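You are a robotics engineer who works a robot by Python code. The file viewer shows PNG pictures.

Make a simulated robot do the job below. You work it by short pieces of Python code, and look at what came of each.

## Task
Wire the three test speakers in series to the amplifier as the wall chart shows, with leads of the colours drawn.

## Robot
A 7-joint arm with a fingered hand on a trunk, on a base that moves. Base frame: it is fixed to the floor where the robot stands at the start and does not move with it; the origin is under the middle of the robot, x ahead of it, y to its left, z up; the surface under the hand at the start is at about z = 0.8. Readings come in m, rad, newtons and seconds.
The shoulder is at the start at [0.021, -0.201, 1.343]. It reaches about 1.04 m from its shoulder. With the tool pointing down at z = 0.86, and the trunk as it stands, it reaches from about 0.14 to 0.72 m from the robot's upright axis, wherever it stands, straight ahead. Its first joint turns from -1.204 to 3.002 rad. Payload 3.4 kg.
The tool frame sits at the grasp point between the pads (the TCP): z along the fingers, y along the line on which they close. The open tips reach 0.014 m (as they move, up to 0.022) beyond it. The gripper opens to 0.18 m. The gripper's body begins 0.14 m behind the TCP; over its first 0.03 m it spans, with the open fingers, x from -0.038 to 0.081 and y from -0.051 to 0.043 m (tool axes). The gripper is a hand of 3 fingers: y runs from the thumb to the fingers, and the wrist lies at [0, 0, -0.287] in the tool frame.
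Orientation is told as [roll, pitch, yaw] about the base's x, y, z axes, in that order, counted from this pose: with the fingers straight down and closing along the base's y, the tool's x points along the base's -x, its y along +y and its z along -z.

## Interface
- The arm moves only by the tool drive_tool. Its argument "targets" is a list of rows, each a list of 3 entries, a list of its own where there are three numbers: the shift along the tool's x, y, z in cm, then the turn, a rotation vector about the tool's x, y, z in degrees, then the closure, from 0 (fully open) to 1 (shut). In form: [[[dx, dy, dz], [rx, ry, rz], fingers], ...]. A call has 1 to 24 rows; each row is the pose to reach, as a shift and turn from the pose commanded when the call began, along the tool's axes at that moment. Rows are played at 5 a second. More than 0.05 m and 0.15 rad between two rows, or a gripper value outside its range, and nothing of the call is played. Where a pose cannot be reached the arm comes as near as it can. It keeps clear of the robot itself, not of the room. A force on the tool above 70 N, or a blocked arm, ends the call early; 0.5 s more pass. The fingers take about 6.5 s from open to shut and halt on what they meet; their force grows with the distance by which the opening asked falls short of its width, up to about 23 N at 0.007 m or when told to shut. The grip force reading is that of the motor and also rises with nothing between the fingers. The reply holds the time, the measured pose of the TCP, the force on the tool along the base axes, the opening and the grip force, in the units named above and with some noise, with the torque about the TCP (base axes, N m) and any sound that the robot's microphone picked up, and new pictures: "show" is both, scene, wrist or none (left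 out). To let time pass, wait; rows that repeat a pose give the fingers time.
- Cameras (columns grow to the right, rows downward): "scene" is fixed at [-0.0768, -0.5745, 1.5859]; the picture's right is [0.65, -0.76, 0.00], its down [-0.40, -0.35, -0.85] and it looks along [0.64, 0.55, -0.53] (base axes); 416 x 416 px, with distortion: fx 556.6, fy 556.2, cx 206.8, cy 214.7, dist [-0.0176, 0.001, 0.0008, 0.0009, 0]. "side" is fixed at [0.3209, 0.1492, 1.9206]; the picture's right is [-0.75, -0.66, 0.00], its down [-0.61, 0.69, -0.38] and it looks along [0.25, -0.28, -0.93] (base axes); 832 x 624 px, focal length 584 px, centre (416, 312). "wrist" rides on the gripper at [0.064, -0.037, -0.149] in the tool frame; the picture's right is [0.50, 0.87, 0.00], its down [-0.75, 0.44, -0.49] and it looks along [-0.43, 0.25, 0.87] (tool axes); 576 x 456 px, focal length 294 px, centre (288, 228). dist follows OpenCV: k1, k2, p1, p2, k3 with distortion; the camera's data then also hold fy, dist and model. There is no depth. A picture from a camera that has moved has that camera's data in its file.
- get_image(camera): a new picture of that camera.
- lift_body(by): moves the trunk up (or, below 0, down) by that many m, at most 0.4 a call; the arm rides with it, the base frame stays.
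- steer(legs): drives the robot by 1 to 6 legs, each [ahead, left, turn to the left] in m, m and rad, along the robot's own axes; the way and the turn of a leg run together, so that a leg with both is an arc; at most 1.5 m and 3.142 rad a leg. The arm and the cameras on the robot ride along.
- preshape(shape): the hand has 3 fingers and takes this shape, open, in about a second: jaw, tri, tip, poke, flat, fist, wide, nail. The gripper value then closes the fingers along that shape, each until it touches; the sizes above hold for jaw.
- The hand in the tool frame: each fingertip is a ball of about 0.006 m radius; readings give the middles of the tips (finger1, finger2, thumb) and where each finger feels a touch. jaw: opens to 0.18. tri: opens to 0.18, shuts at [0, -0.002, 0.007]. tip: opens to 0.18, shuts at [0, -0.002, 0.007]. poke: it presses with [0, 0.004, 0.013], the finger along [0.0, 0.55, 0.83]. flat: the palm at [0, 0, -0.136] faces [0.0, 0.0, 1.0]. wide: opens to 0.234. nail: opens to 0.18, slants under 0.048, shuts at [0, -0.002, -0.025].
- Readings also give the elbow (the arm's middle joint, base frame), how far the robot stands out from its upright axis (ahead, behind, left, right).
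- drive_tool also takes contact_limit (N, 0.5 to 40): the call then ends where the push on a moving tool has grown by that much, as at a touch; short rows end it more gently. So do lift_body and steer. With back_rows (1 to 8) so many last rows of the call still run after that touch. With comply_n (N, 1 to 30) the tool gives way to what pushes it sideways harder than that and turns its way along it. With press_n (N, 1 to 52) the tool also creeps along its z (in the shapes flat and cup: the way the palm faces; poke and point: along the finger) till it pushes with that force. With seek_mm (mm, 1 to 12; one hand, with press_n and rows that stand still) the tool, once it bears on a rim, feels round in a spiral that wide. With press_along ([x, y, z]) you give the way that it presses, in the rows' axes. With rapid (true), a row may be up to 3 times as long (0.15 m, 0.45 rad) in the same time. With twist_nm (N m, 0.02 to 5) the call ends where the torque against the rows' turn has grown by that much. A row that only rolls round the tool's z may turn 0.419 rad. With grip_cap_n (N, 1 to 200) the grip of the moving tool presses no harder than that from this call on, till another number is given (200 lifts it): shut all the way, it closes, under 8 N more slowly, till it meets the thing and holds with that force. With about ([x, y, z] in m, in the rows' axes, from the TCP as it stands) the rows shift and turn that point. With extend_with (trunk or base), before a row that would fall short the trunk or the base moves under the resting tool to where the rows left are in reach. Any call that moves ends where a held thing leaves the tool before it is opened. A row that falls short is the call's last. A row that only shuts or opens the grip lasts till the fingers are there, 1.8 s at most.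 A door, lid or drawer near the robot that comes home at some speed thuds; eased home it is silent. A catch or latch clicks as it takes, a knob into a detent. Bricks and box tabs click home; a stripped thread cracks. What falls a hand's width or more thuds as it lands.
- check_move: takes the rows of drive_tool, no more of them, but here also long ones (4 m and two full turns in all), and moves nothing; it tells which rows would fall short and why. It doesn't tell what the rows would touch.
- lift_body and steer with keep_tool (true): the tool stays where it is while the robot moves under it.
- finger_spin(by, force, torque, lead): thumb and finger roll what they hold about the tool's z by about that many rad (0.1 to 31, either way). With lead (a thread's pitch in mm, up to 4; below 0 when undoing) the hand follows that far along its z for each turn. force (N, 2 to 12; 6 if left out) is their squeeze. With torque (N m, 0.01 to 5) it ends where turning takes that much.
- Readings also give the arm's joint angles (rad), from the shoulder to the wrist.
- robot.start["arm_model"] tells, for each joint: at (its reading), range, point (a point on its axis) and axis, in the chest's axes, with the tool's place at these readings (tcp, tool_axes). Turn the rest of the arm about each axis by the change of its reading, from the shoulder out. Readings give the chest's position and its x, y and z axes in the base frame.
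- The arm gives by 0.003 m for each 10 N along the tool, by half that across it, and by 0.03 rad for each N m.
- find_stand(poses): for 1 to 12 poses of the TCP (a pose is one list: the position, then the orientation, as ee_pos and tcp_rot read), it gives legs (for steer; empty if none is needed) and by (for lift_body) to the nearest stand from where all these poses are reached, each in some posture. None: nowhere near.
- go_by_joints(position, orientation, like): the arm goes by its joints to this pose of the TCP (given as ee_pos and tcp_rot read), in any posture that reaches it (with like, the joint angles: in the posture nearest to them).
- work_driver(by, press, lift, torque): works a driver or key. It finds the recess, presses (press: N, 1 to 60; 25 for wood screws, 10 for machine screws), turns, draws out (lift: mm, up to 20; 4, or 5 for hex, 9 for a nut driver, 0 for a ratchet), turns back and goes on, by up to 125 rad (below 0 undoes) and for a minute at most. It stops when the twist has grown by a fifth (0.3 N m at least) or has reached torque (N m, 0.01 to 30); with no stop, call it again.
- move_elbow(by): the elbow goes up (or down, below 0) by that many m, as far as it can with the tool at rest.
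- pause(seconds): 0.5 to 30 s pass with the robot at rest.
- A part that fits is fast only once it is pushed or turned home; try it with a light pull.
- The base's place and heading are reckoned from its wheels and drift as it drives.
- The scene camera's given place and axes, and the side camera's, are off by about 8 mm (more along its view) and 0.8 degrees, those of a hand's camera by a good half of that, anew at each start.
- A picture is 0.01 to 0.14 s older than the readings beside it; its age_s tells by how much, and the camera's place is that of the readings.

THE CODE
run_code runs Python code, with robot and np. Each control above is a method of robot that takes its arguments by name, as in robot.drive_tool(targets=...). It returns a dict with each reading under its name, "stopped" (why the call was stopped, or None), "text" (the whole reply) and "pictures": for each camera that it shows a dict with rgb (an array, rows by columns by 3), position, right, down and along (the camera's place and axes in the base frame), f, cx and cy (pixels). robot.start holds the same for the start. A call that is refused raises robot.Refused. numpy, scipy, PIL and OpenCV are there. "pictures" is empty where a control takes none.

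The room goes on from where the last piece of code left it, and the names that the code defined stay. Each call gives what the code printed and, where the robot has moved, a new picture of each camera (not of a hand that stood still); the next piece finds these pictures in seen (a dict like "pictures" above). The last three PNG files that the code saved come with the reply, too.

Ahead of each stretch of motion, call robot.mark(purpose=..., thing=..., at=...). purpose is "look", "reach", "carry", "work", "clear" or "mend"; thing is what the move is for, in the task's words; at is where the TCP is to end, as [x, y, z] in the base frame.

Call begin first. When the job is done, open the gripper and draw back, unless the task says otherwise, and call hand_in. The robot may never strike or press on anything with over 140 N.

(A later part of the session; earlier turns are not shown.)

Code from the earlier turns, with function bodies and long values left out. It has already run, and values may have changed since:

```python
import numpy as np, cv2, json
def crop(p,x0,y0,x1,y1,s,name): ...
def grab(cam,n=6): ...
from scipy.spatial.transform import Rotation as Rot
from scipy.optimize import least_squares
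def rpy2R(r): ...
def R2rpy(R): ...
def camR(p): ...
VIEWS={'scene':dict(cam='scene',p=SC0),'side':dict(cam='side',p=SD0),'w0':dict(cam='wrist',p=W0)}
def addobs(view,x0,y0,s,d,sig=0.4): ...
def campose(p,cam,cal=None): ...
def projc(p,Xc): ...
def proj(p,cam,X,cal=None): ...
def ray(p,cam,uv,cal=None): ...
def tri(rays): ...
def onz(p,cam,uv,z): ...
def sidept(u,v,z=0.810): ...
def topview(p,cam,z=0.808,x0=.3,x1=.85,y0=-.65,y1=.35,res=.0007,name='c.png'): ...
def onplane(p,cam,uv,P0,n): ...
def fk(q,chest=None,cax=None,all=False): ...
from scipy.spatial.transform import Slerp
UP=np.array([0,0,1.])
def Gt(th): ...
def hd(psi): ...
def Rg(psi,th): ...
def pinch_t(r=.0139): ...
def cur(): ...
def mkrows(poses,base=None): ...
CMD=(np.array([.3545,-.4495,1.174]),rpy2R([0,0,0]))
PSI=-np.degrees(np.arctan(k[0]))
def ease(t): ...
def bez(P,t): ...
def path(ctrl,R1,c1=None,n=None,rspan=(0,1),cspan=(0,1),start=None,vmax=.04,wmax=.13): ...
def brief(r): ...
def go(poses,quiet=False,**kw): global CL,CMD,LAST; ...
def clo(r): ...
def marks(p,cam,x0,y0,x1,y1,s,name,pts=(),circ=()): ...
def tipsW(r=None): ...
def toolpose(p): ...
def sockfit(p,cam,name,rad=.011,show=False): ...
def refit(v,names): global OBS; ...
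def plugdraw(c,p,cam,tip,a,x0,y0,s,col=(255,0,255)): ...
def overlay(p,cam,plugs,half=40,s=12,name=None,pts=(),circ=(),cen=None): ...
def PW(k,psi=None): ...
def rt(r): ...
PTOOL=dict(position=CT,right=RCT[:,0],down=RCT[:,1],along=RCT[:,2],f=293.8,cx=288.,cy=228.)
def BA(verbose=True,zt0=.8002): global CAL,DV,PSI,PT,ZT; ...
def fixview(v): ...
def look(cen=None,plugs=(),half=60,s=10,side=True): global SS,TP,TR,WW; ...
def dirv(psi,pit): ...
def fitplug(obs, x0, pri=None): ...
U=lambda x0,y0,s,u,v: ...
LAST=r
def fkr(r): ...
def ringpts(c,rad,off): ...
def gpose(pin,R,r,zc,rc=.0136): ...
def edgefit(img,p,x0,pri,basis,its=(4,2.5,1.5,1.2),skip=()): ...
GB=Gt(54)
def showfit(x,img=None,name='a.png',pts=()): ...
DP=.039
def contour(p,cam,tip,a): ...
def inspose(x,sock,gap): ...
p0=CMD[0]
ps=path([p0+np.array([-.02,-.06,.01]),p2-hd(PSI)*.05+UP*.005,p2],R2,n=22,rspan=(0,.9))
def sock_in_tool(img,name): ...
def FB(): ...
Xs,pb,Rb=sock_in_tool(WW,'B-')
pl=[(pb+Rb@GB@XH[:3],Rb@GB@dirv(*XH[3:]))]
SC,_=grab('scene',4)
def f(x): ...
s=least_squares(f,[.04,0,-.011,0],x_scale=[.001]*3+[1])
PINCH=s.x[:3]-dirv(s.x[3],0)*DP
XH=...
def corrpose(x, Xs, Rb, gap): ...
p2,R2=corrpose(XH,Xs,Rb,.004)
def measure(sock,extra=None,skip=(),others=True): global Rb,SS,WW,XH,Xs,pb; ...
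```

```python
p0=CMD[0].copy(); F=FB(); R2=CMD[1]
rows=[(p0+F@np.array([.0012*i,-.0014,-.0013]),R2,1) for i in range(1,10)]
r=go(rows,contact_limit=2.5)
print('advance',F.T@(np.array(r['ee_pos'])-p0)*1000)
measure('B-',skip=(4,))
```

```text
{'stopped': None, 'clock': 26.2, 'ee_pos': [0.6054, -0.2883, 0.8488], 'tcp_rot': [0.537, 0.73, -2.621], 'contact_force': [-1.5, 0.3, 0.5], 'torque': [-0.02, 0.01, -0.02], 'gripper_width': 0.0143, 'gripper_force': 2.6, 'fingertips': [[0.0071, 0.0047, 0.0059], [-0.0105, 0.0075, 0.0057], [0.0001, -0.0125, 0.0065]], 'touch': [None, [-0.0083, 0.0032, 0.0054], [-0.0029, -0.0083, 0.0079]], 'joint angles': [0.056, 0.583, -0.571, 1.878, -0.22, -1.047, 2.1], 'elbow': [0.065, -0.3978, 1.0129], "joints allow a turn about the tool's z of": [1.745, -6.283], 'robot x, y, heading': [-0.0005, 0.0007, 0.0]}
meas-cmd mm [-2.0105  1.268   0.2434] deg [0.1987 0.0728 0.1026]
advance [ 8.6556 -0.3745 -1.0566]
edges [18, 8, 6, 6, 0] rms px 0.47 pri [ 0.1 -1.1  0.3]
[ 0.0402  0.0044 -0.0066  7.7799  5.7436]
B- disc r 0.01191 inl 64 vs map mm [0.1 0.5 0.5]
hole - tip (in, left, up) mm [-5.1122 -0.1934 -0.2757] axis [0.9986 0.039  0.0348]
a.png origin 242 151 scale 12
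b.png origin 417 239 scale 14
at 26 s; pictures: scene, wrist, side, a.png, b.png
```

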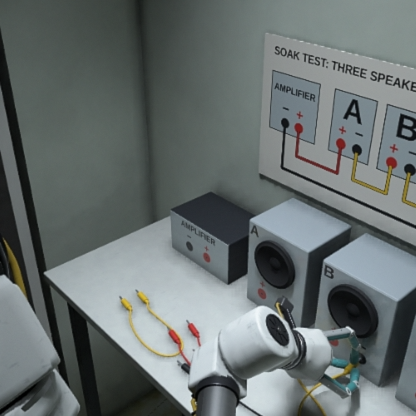

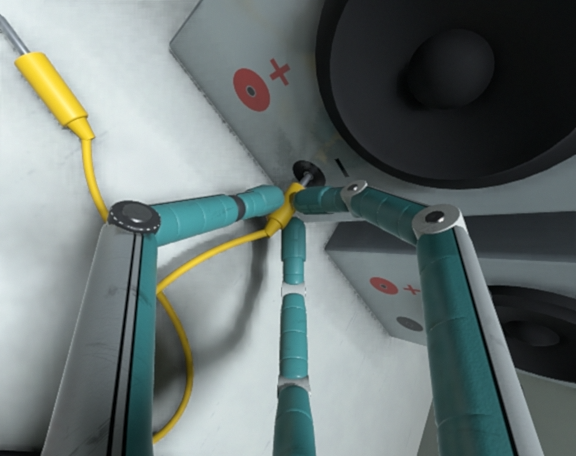

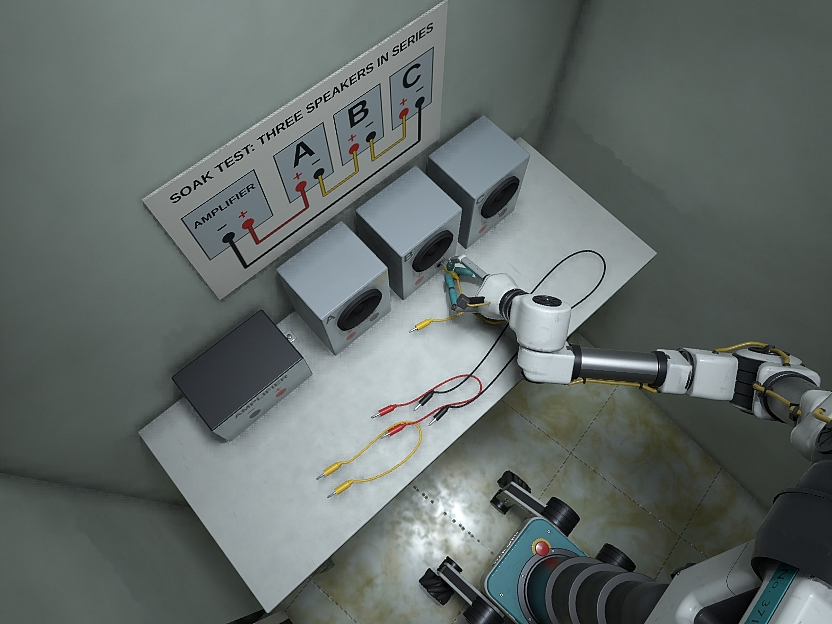

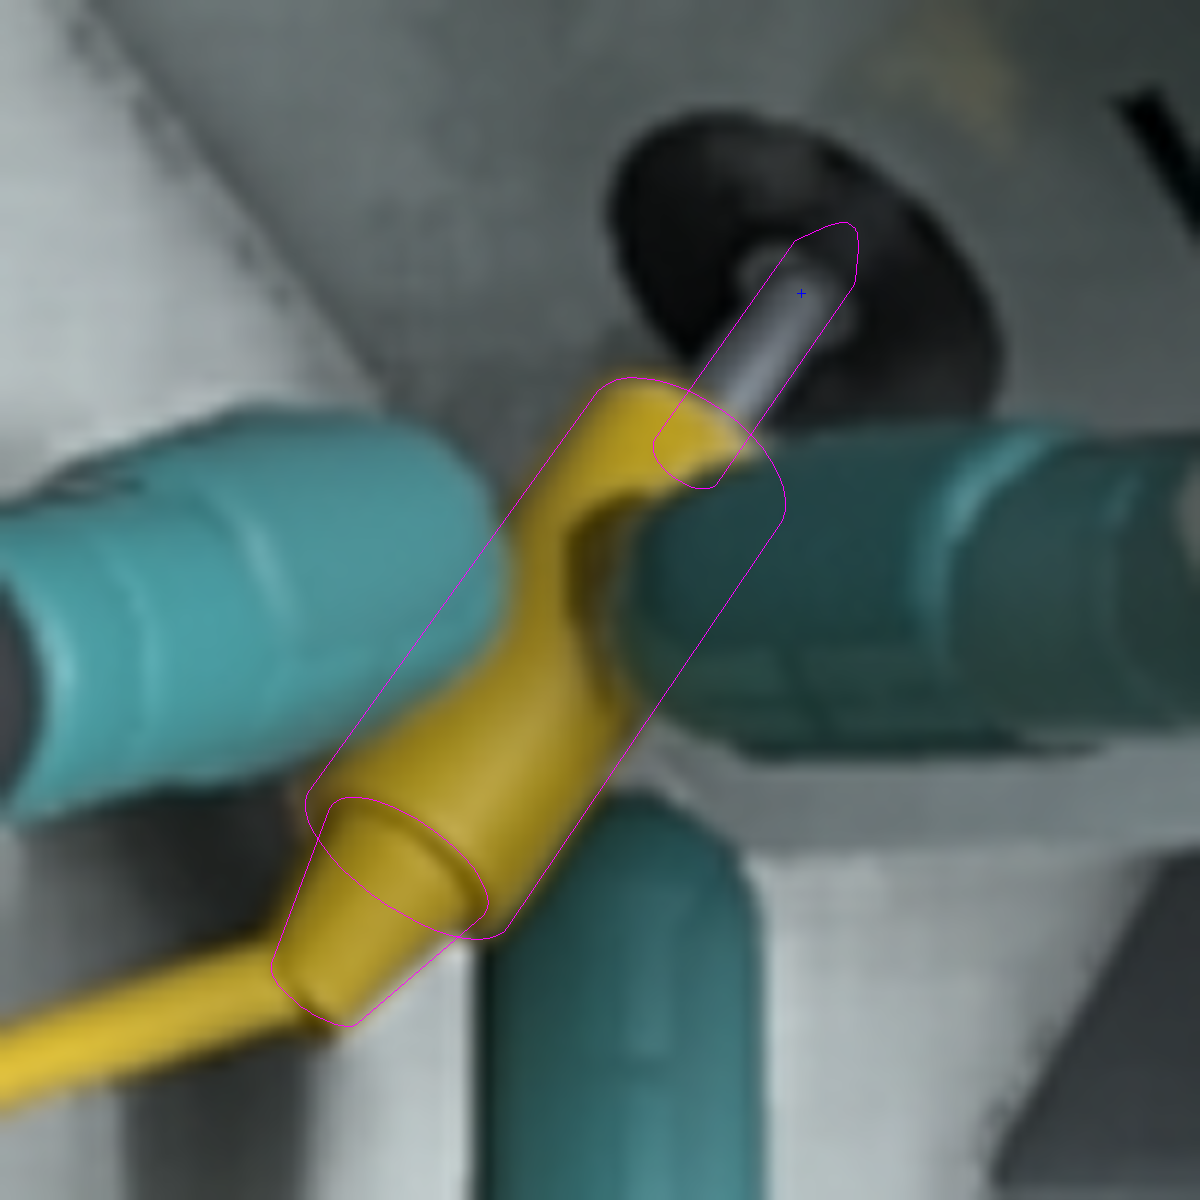

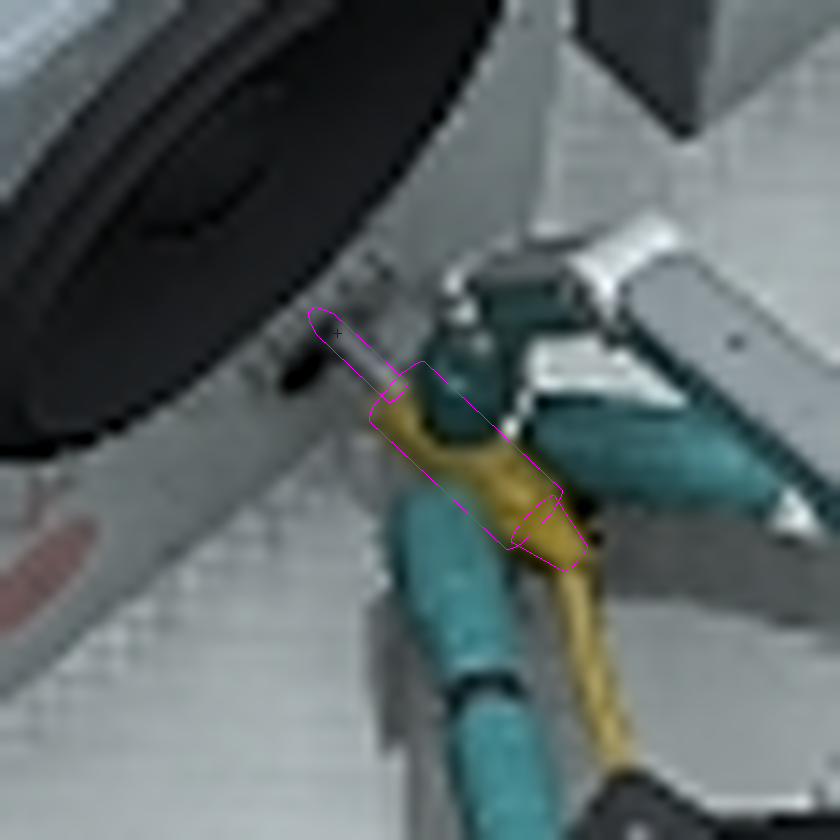

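```python
p0=CMD[0].copy()
rows=[(p0+F@np.array([.0014*i,0,.0001*i]),R2,1) for i in range(1,6)]
r=go(rows,contact_limit=6,grip_cap_n=6)
measure('B-',skip=(0,4))
```

```text
{'stopped': None, 'clock': 27.7, 'ee_pos': [0.6135, -0.2902, 0.8495], 'tcp_rot': [0.537, 0.73, -2.621], 'contact_force': [-2.9, 1.2, 1.4], 'torque': [0.03, 0.06, -0.05], 'gripper_width': 0.0122, 'gripper_force': 5.1, 'fingertips': [[0.0035, 0.0014, 0.0045], [-0.0081, 0.0056, 0.007], [0.0001, -0.0108, 0.005]], 'touch': [None, [-0.007, 0.0027, 0.008], [-0.0041, -0.007, 0.0084]], 'joint angles': [0.072, 0.578, -0.571, 1.864, -0.209, -1.045, 2.091], 'elbow': [0.067, -0.3988, 1.0132], "joints allow a turn about the tool's z of": [1.92, -6.283], 'robot x, y, heading': [-0.0005, 0.0007, 0.0]}
meas-cmd mm [-0.863   0.1824  0.4434] deg [0.1987 0.0728 0.1026]
edges [0, 2, 5, 4, 0] rms px 0.54 pri [ 1.7 -1.5  0.9]
[ 0.0418  0.005  -0.0099  9.0087  0.4703]
B- disc r 0.01171 inl 66 vs map mm [0.1 0.7 1. ]
hole - tip (in, left, up) mm [-13.8395  -0.295    3.1672] axis [ 0.9965  0.0612 -0.0561]
a.png origin 242 151 scale 12
b.png origin 414 236 scale 14
at 28 s; pictures: scene, wrist, side, a.png, b.png
```

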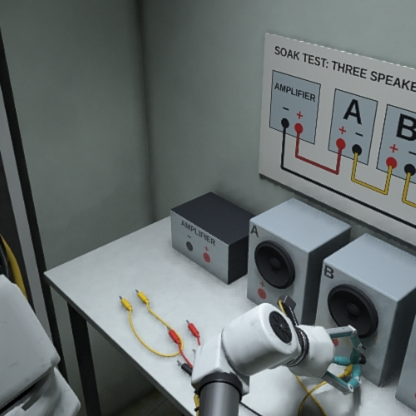

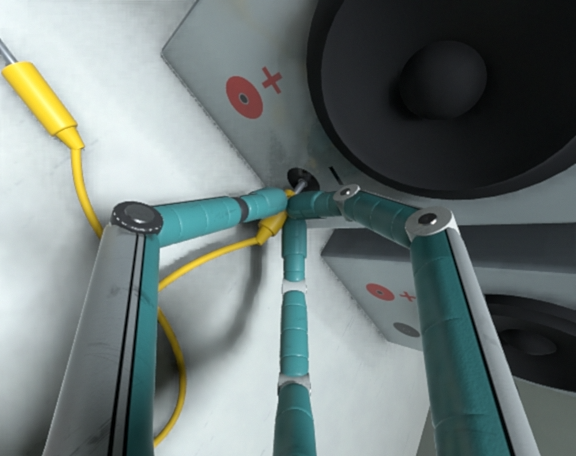

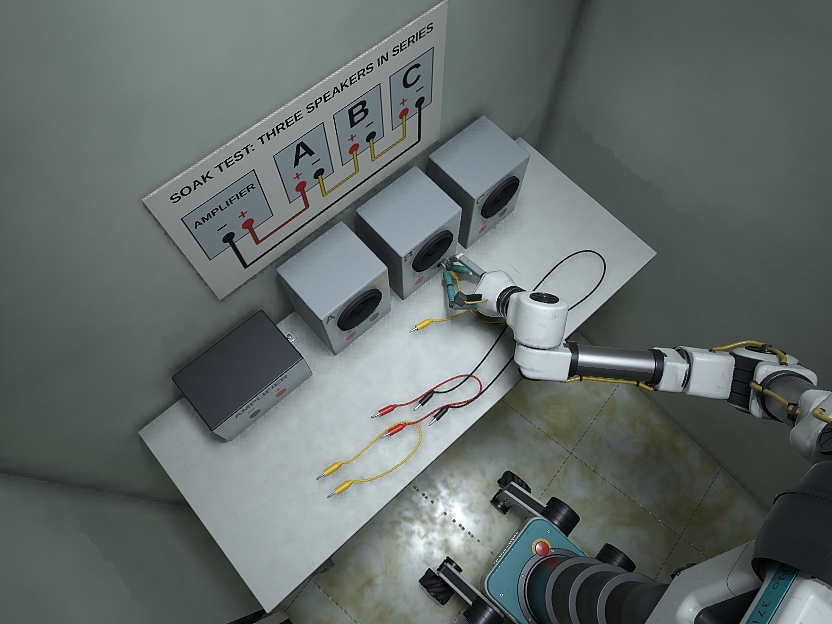

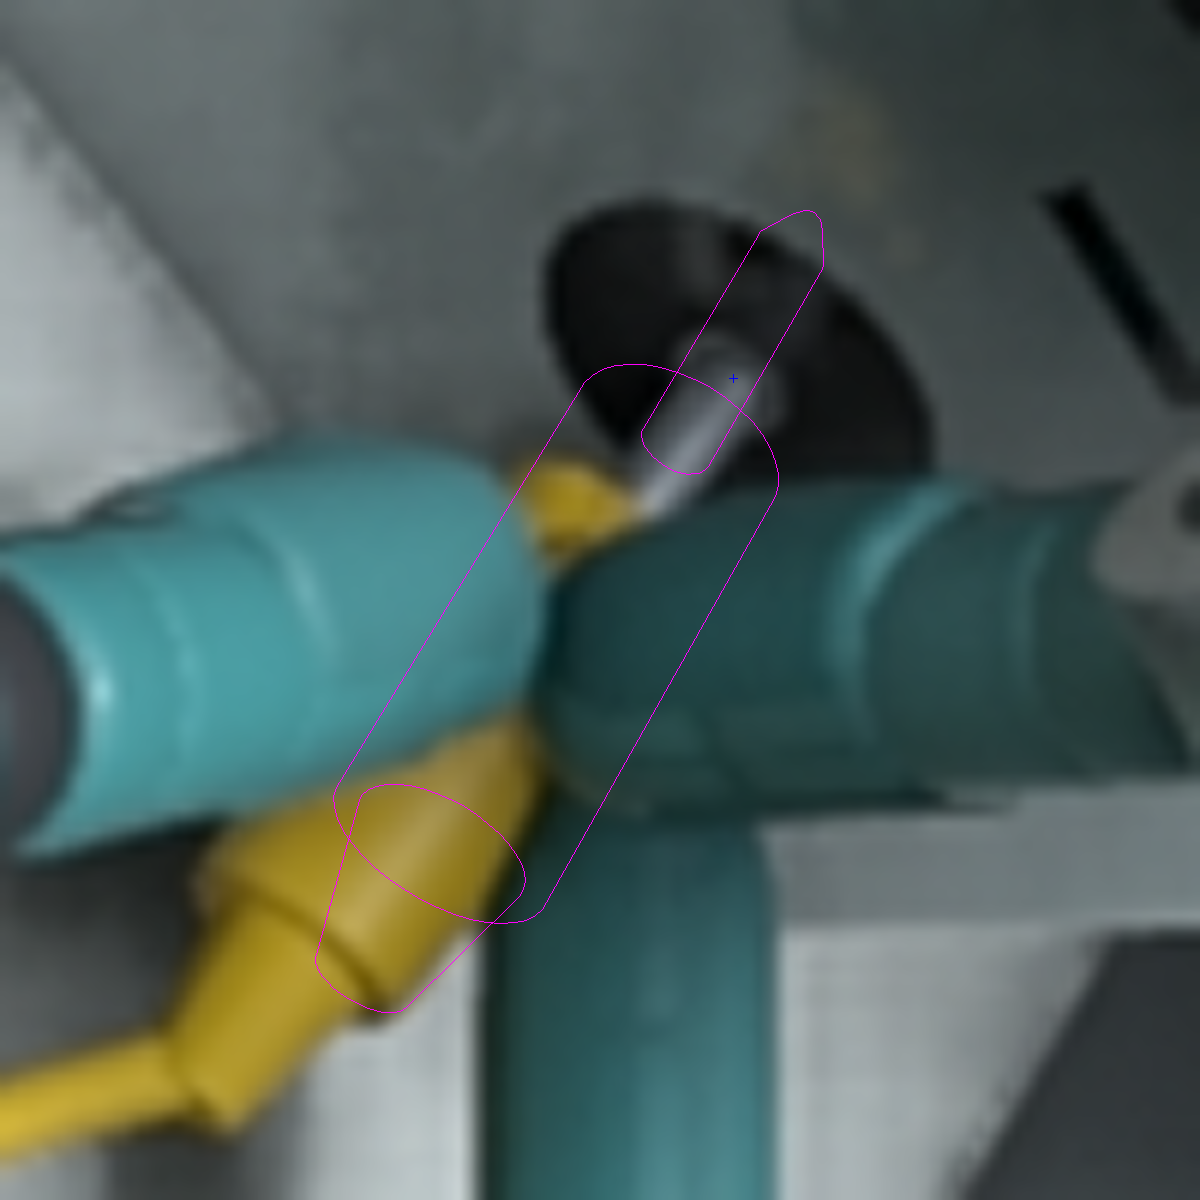

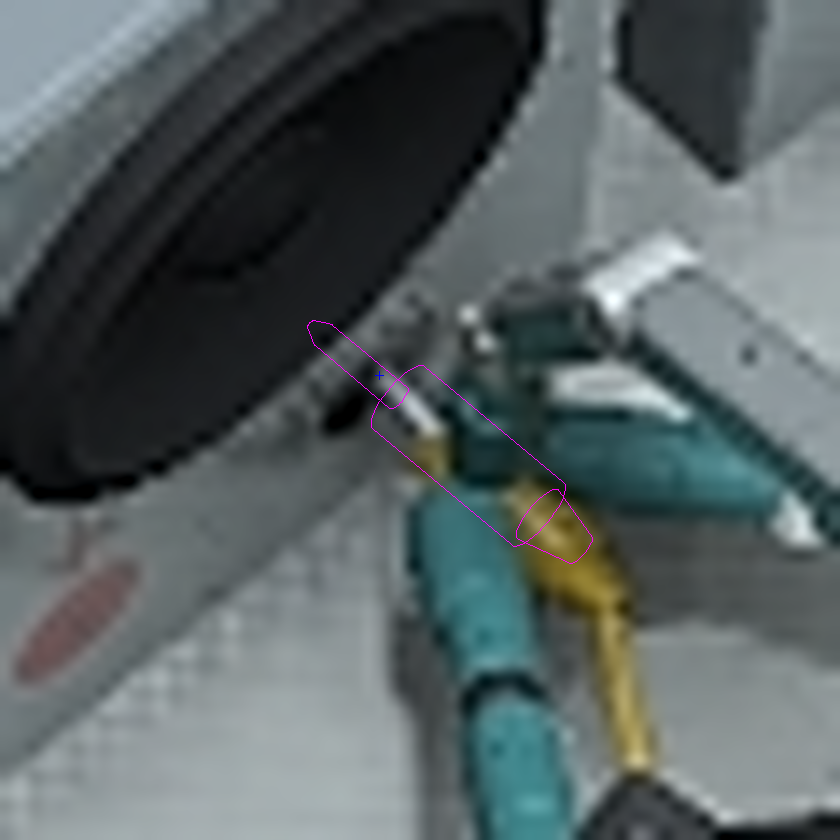

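```python
def insfit(img,Xs,Rb,tail_uv,extra=()):
    # plug through the hole's mouth: depth, yaw, pitch
    Ft=Rb.T@FB()
    def f(x):
        a=Ft@dirv(x[1],x[2]); tip=Xs+a*x[0]; r=list((proj(PTOOL,'wrist',tip-a*.0545)-tail_uv)/.4)
        for kind,uv,sg in extra:
            if kind=='front':
                t,_=campose(PTOOL,'wrist'); v=t-Xs; v-=a*(v@a); v/=np.linalg.norm(v); r+=list((proj(PTOOL,'wrist',tip-a*.018+v*.0057)-uv)/sg)
            else: r+=list((proj(kind[0],kind[1],pb+Rb@(tip-a*.0545))-uv)/sg)
        return np.r_[r,x[1]/15,x[2]/15]
    s=least_squares(f,[.005,0,0],x_scale=[.001,1,1]); a=Ft@dirv(*s.x[1:]); return s.x,s.fun,Xs+a*s.x[0],a
x,res,tip,a=insfit(WW,Xs,Rb,U(242,151,12,193,1085),[('front',U(242,151,12,648,512),.7),((SS,'side'),U(414,236,14,612,603),.6)])
print(x,res)
u=Rb.T@UP; l=np.cross(u,a); l/=np.linalg.norm(l); B=np.stack([a,l,np.cross(a,l)],1)
print((np.array(LAST['fingertips'])-tip)@B*1000); print((np.array(LAST['touch'][1:])-tip)@B*1000)
p=dict(PTOOL); p['rgb']=WW['rgb']; _=overlay(p,'wrist',[(tip,a)],half=50,s=12,name='a.png',circ=np.array(LAST['fingertips']),cen=np.array([0,0,.016]))
SC,_=grab('scene',4); tw=pb+np.array(LAST['fingertips'])@Rb.T
_=overlay(SC,'scene',[(pb+Rb@tip,Rb@a)],half=30,s=16,name='c.png',pts=[PT['B-']],circ=tw)
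_=overlay(SS,'side',[(pb+Rb@tip,Rb@a)],half=30,s=16,name='b.png',pts=[PT['B-']],circ=tw)
```

```text
[0.0057 2.1407 5.9882] [ 0.1097  0.269  -1.0767 -1.2131 -0.3034  0.3752  0.1427  0.3992]
[[-26.2761   0.0348  11.6681]
 [-31.4437  -8.8826   4.4414]
 [-31.1782   9.5546   4.8863]]
[[-30.6995  -5.9065   3.342 ]
 [-30.777    4.0184   1.3046]]
a.png origin 242 151 scale 12
c.png origin 324 334 scale 16
b.png origin 417 239 scale 16
at 28 s; pictures: a.png, c.png, b.png
```

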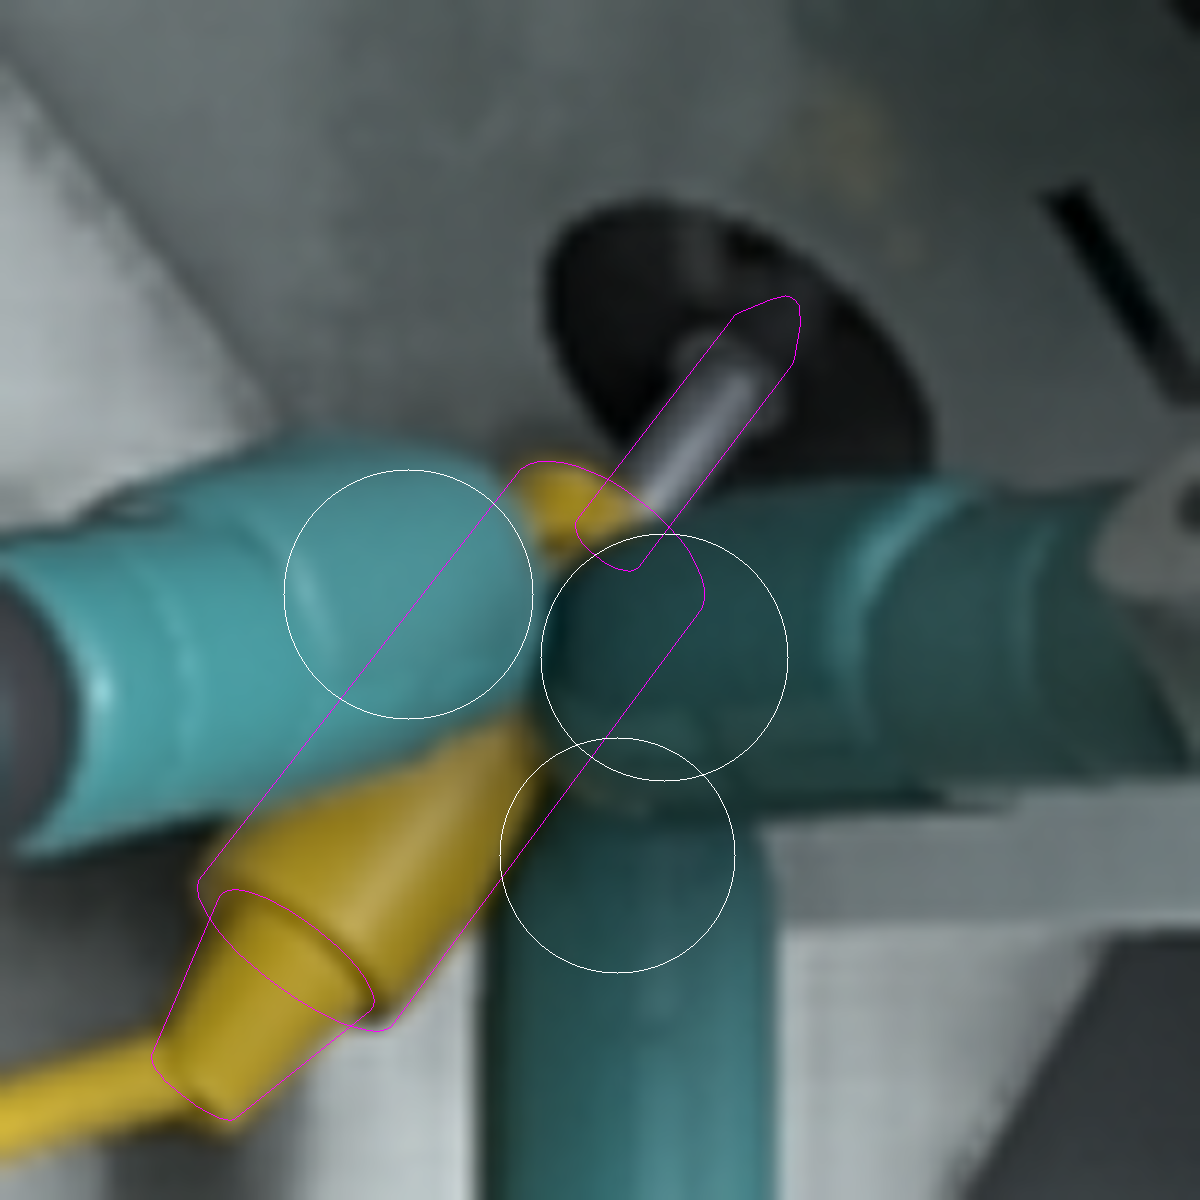

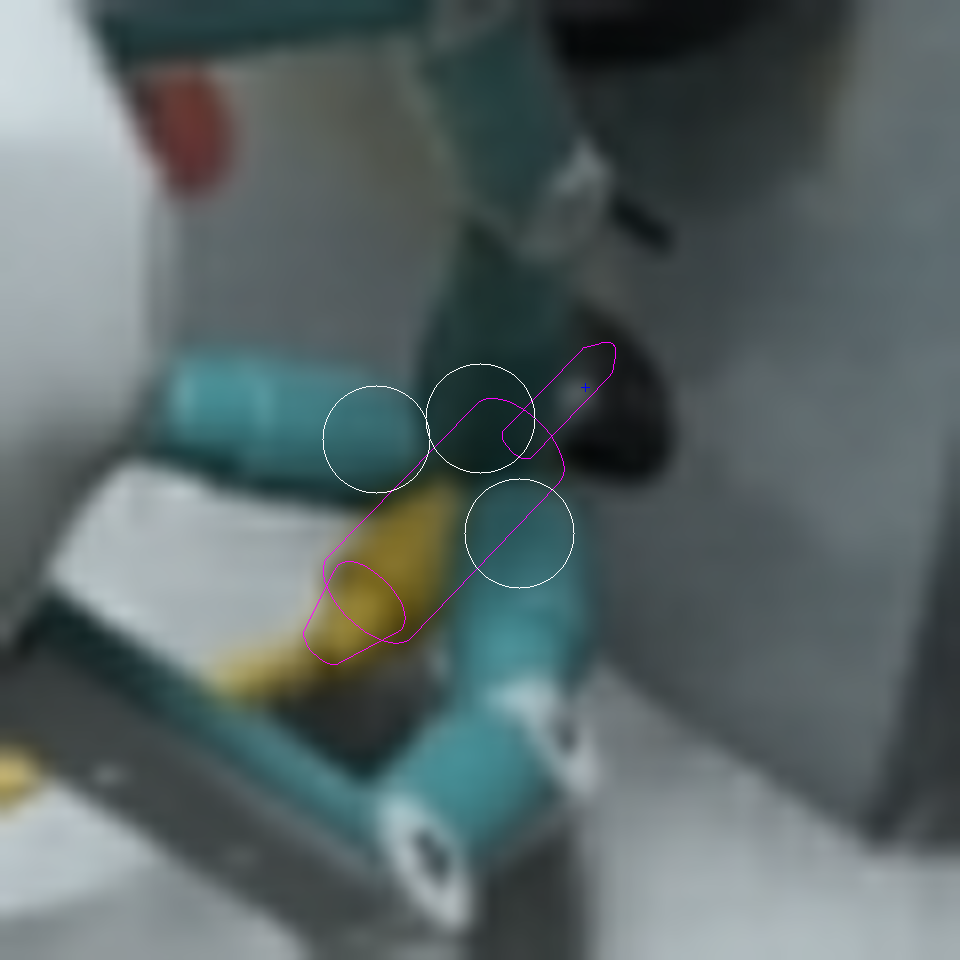

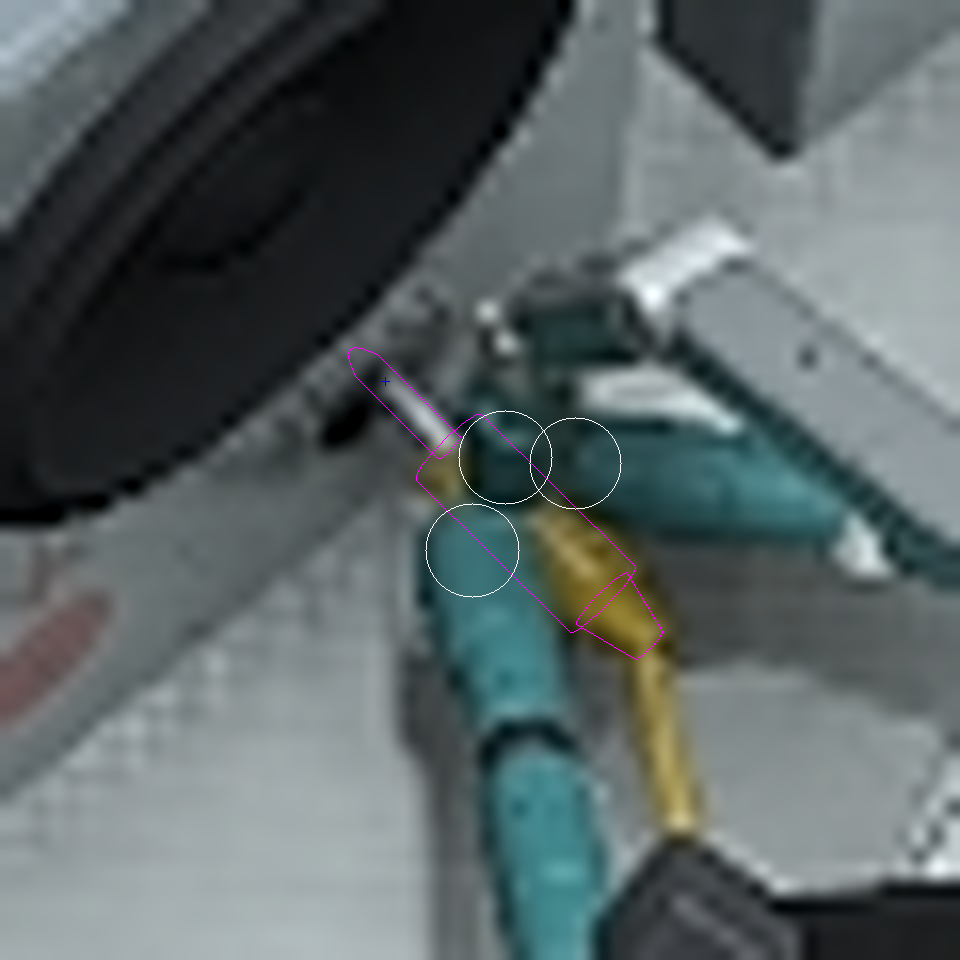

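```python
p0=CMD[0].copy(); p1=p0+F@np.array([-.018,0,-.002])
robot.mark(purpose='mend',thing='yellow plug in speaker B minus',at=p1.tolist())
c=clo(.0165)
rows=[(p0,R2,c),(p0-F[:,0]*.001,R2,c)]+[(p0+(p1-p0)*t,R2,c) for t in(.25,.6,.9,1)]
r=go(rows,grip_cap_n=4)
look()
```

```text
{'stopped': None, 'clock': 30.8, 'ee_pos': [0.5967, -0.2889, 0.8464], 'tcp_rot': [0.537, 0.73, -2.621], 'contact_force': [0.1, -0.2, 0.3], 'torque': [-0.01, 0.04, 0.03], 'gripper_width': 0.0224, 'gripper_force': 0.0, 'fingertips': [[0.0148, 0.0085, 0.0074], [-0.0162, 0.0083, 0.0074], [-0.0005, -0.0172, 0.0069]], 'joint angles': [0.026, 0.581, -0.56, 1.899, -0.237, -1.047, 2.101], 'elbow': [0.0565, -0.3972, 1.013], "joints allow a turn about the tool's z of": [1.745, -6.283], 'robot x, y, heading': [-0.0005, 0.0007, 0.0]}
meas-cmd mm [ 0.2148 -0.6118 -0.6566] deg [0.1987 0.0728 0.1026]
tcp [ 0.5974 -0.2881  0.8467] radii [0.0171 0.0182 0.0172] tips z [0.8551 0.8344 0.8354]
a.png origin 232 144 scale 10
b.png origin 418 239 scale 12
at 31 s; pictures: scene, wrist, side, a.png, b.png
```

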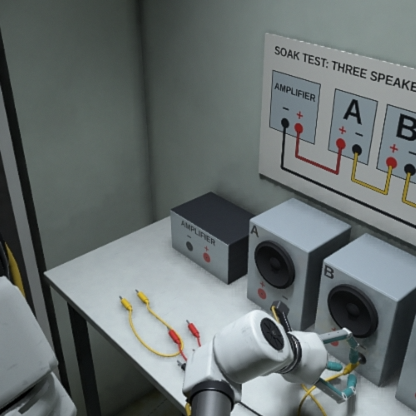

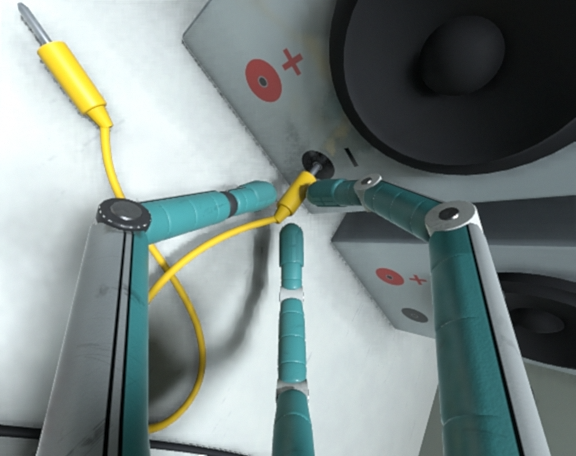

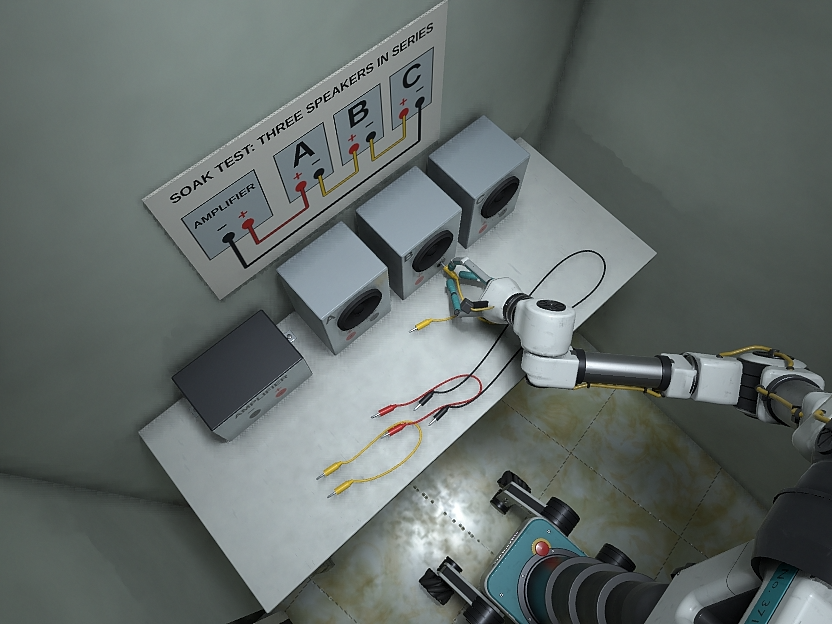

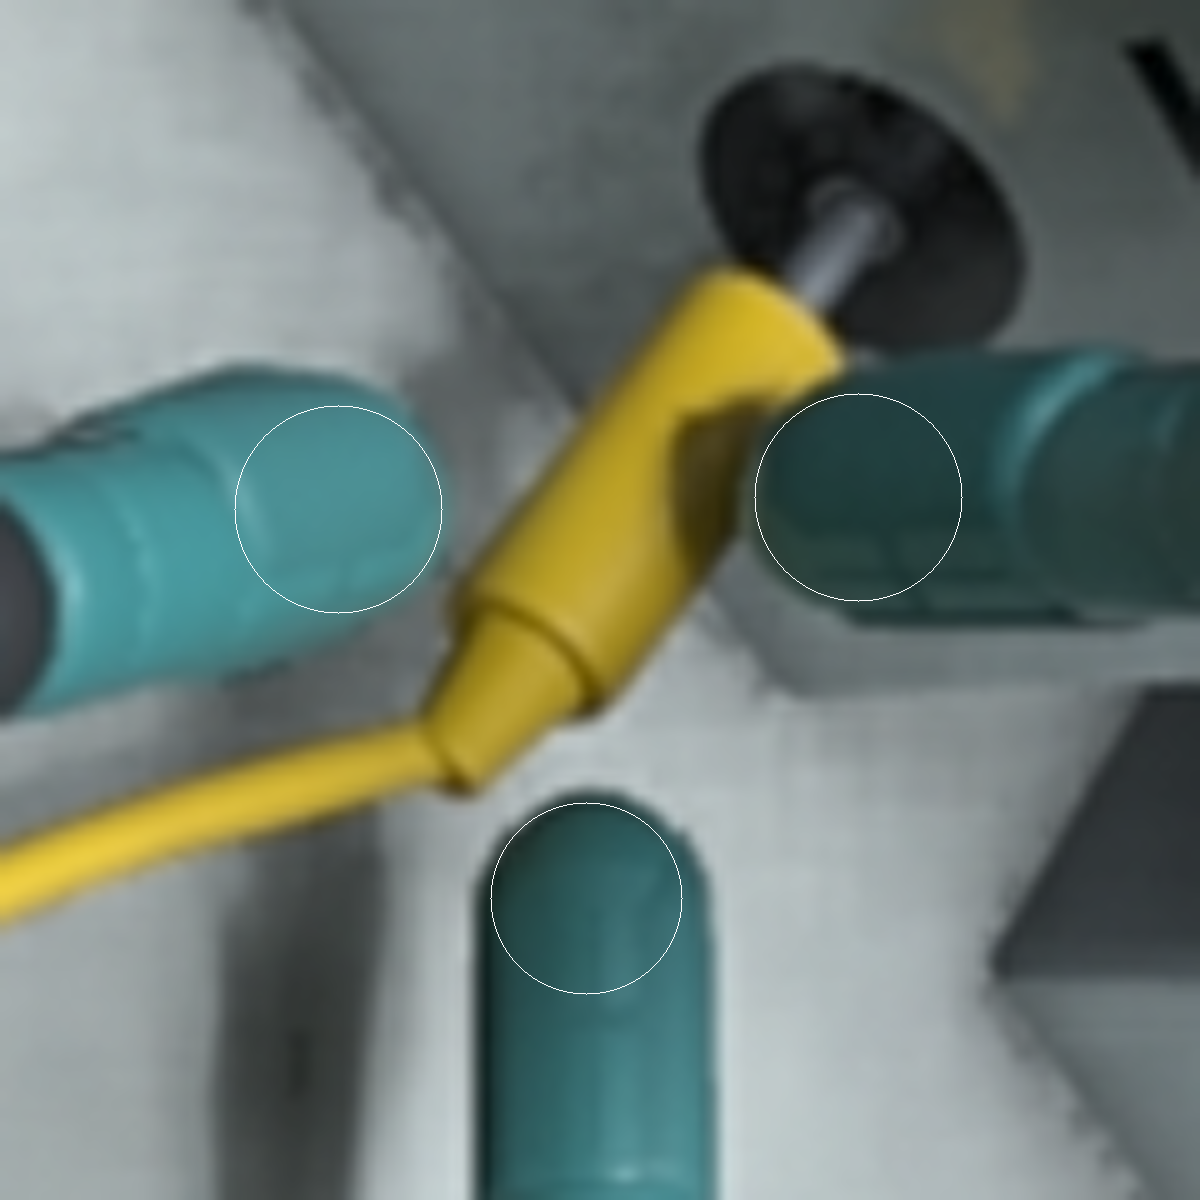

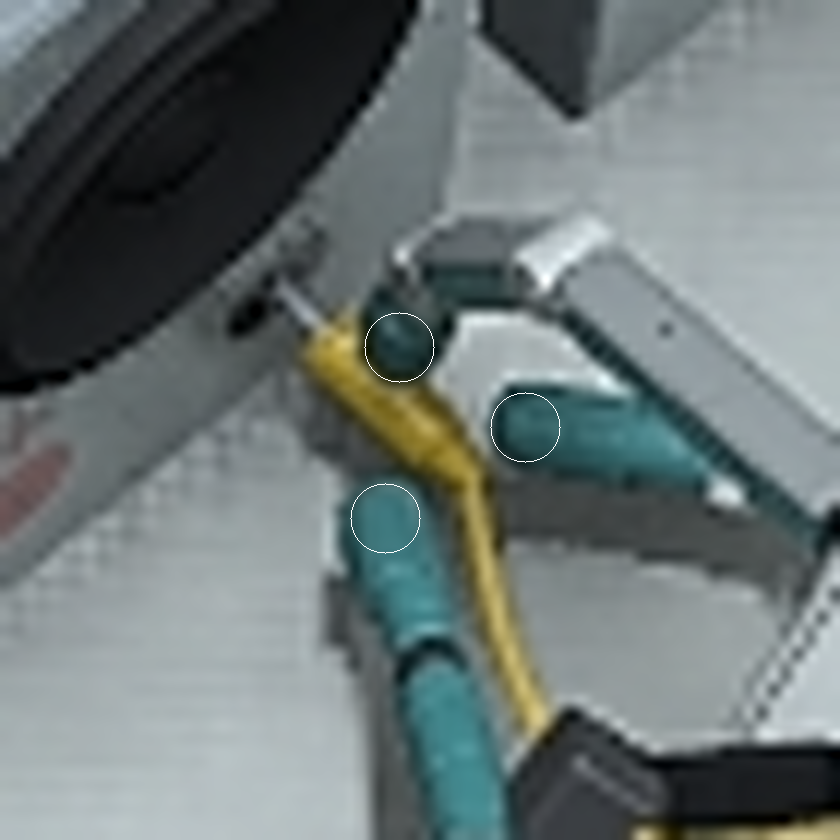

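```python
Xs,pb,Rb=sock_in_tool(WW,'B-')
x,res,tip,a=insfit(WW,Xs,Rb,U(232,144,10,448,760),[('front',U(232,144,10,806,298),.7),((SS,'side'),U(418,239,12,468,480),.6)])
print(x,res)
u=Rb.T@UP; l=np.cross(u,a); l/=np.linalg.norm(l); B=np.stack([a,l,np.cross(a,l)],1)
print((np.array(LAST['fingertips'])-tip)@B*1000)
for rr in(.013,.011,.009): print(rr,((rt(rr)-tip)@B*1000).round(1).tolist())
p=dict(PTOOL); p['rgb']=WW['rgb']; _=overlay(p,'wrist',[(tip,a)],half=50,s=12,name='a.png',circ=rt(.011),cen=np.array([0,0,.016]))
```

```text
B- disc r 0.01187 inl 73 vs map mm [-0.  -0.2 -0.1]
[0.0073 3.678  8.6525] [ 0.154  -0.3796 -1.1968 -0.0759  0.8654 -0.5173  0.2452  0.5768]
[[-32.9009   0.2264  20.5127]
 [-55.264  -12.1177   2.9469]
 [-50.2236  17.4038   3.2011]]
0.013 [[-36.2, 0.7, 18.1], [-52.4, -8.4, 5.4], [-48.8, 13.8, 4.9]]
0.011 [[-37.7, 0.9, 16.8], [-51.4, -6.8, 6.0], [-48.4, 12.0, 5.6]]
0.009 [[-39.1, 1.1, 15.4], [-50.4, -5.2, 6.7], [-47.9, 10.2, 6.3]]
a.png origin 242 151 scale 12
at 31 s; pictures: a.png
```

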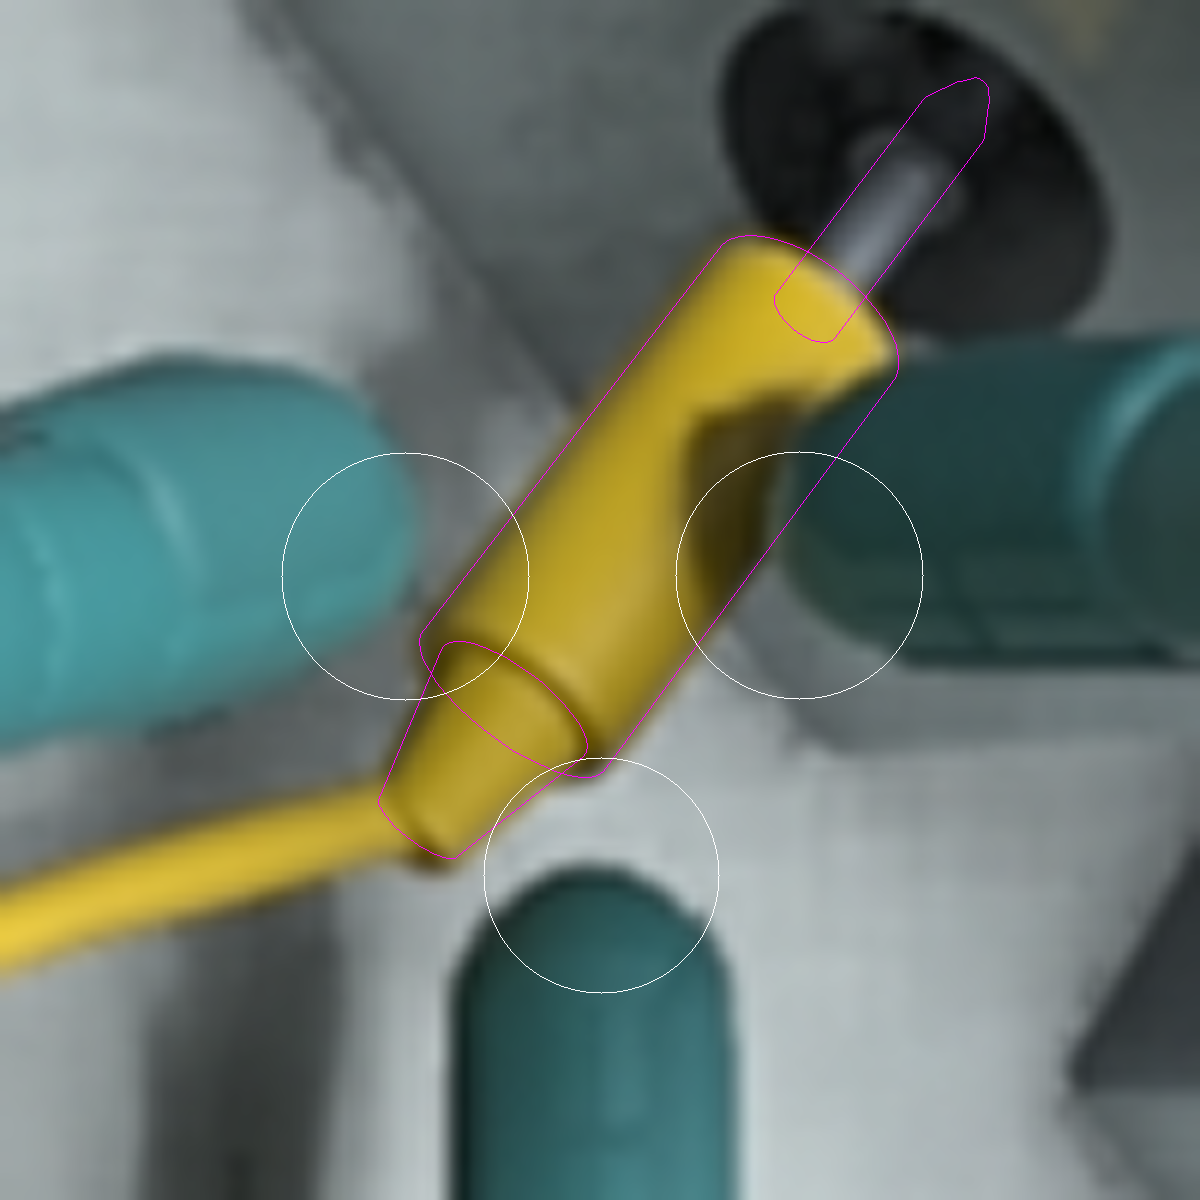

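```python
SC,_=grab('scene',6)
x2,res2,tip2,a2=insfit(WW,Xs,Rb,U(232,144,10,448,760),[('front',U(232,144,10,803,298),.3)])
print(x2,res2)
_=overlay(SC,'scene',[(pb+Rb@tip,Rb@a)],half=25,s=20,name='a.png',pts=[PT['B-']])
_=overlay(SC,'scene',[(pb+Rb@tip2,Rb@a2)],half=25,s=20,name='b.png',pts=[PT['B-']],circ=pb+np.array(LAST['fingertips'])@Rb.T)
_=overlay(SS,'side',[(pb+Rb@tip2,Rb@a2)],half=25,s=20,name='c.png',pts=[PT['B-']],circ=pb+np.array(LAST['fingertips'])@Rb.T)
```

```text
[ 0.008   5.1475 11.0127] [ 0.4312 -0.1039 -1.3356 -0.6574  0.3432  0.7342]
a.png origin 330 339 scale 20
b.png origin 330 339 scale 20
c.png origin 422 243 scale 20
at 31 s; pictures: a.png, b.png, c.png
```

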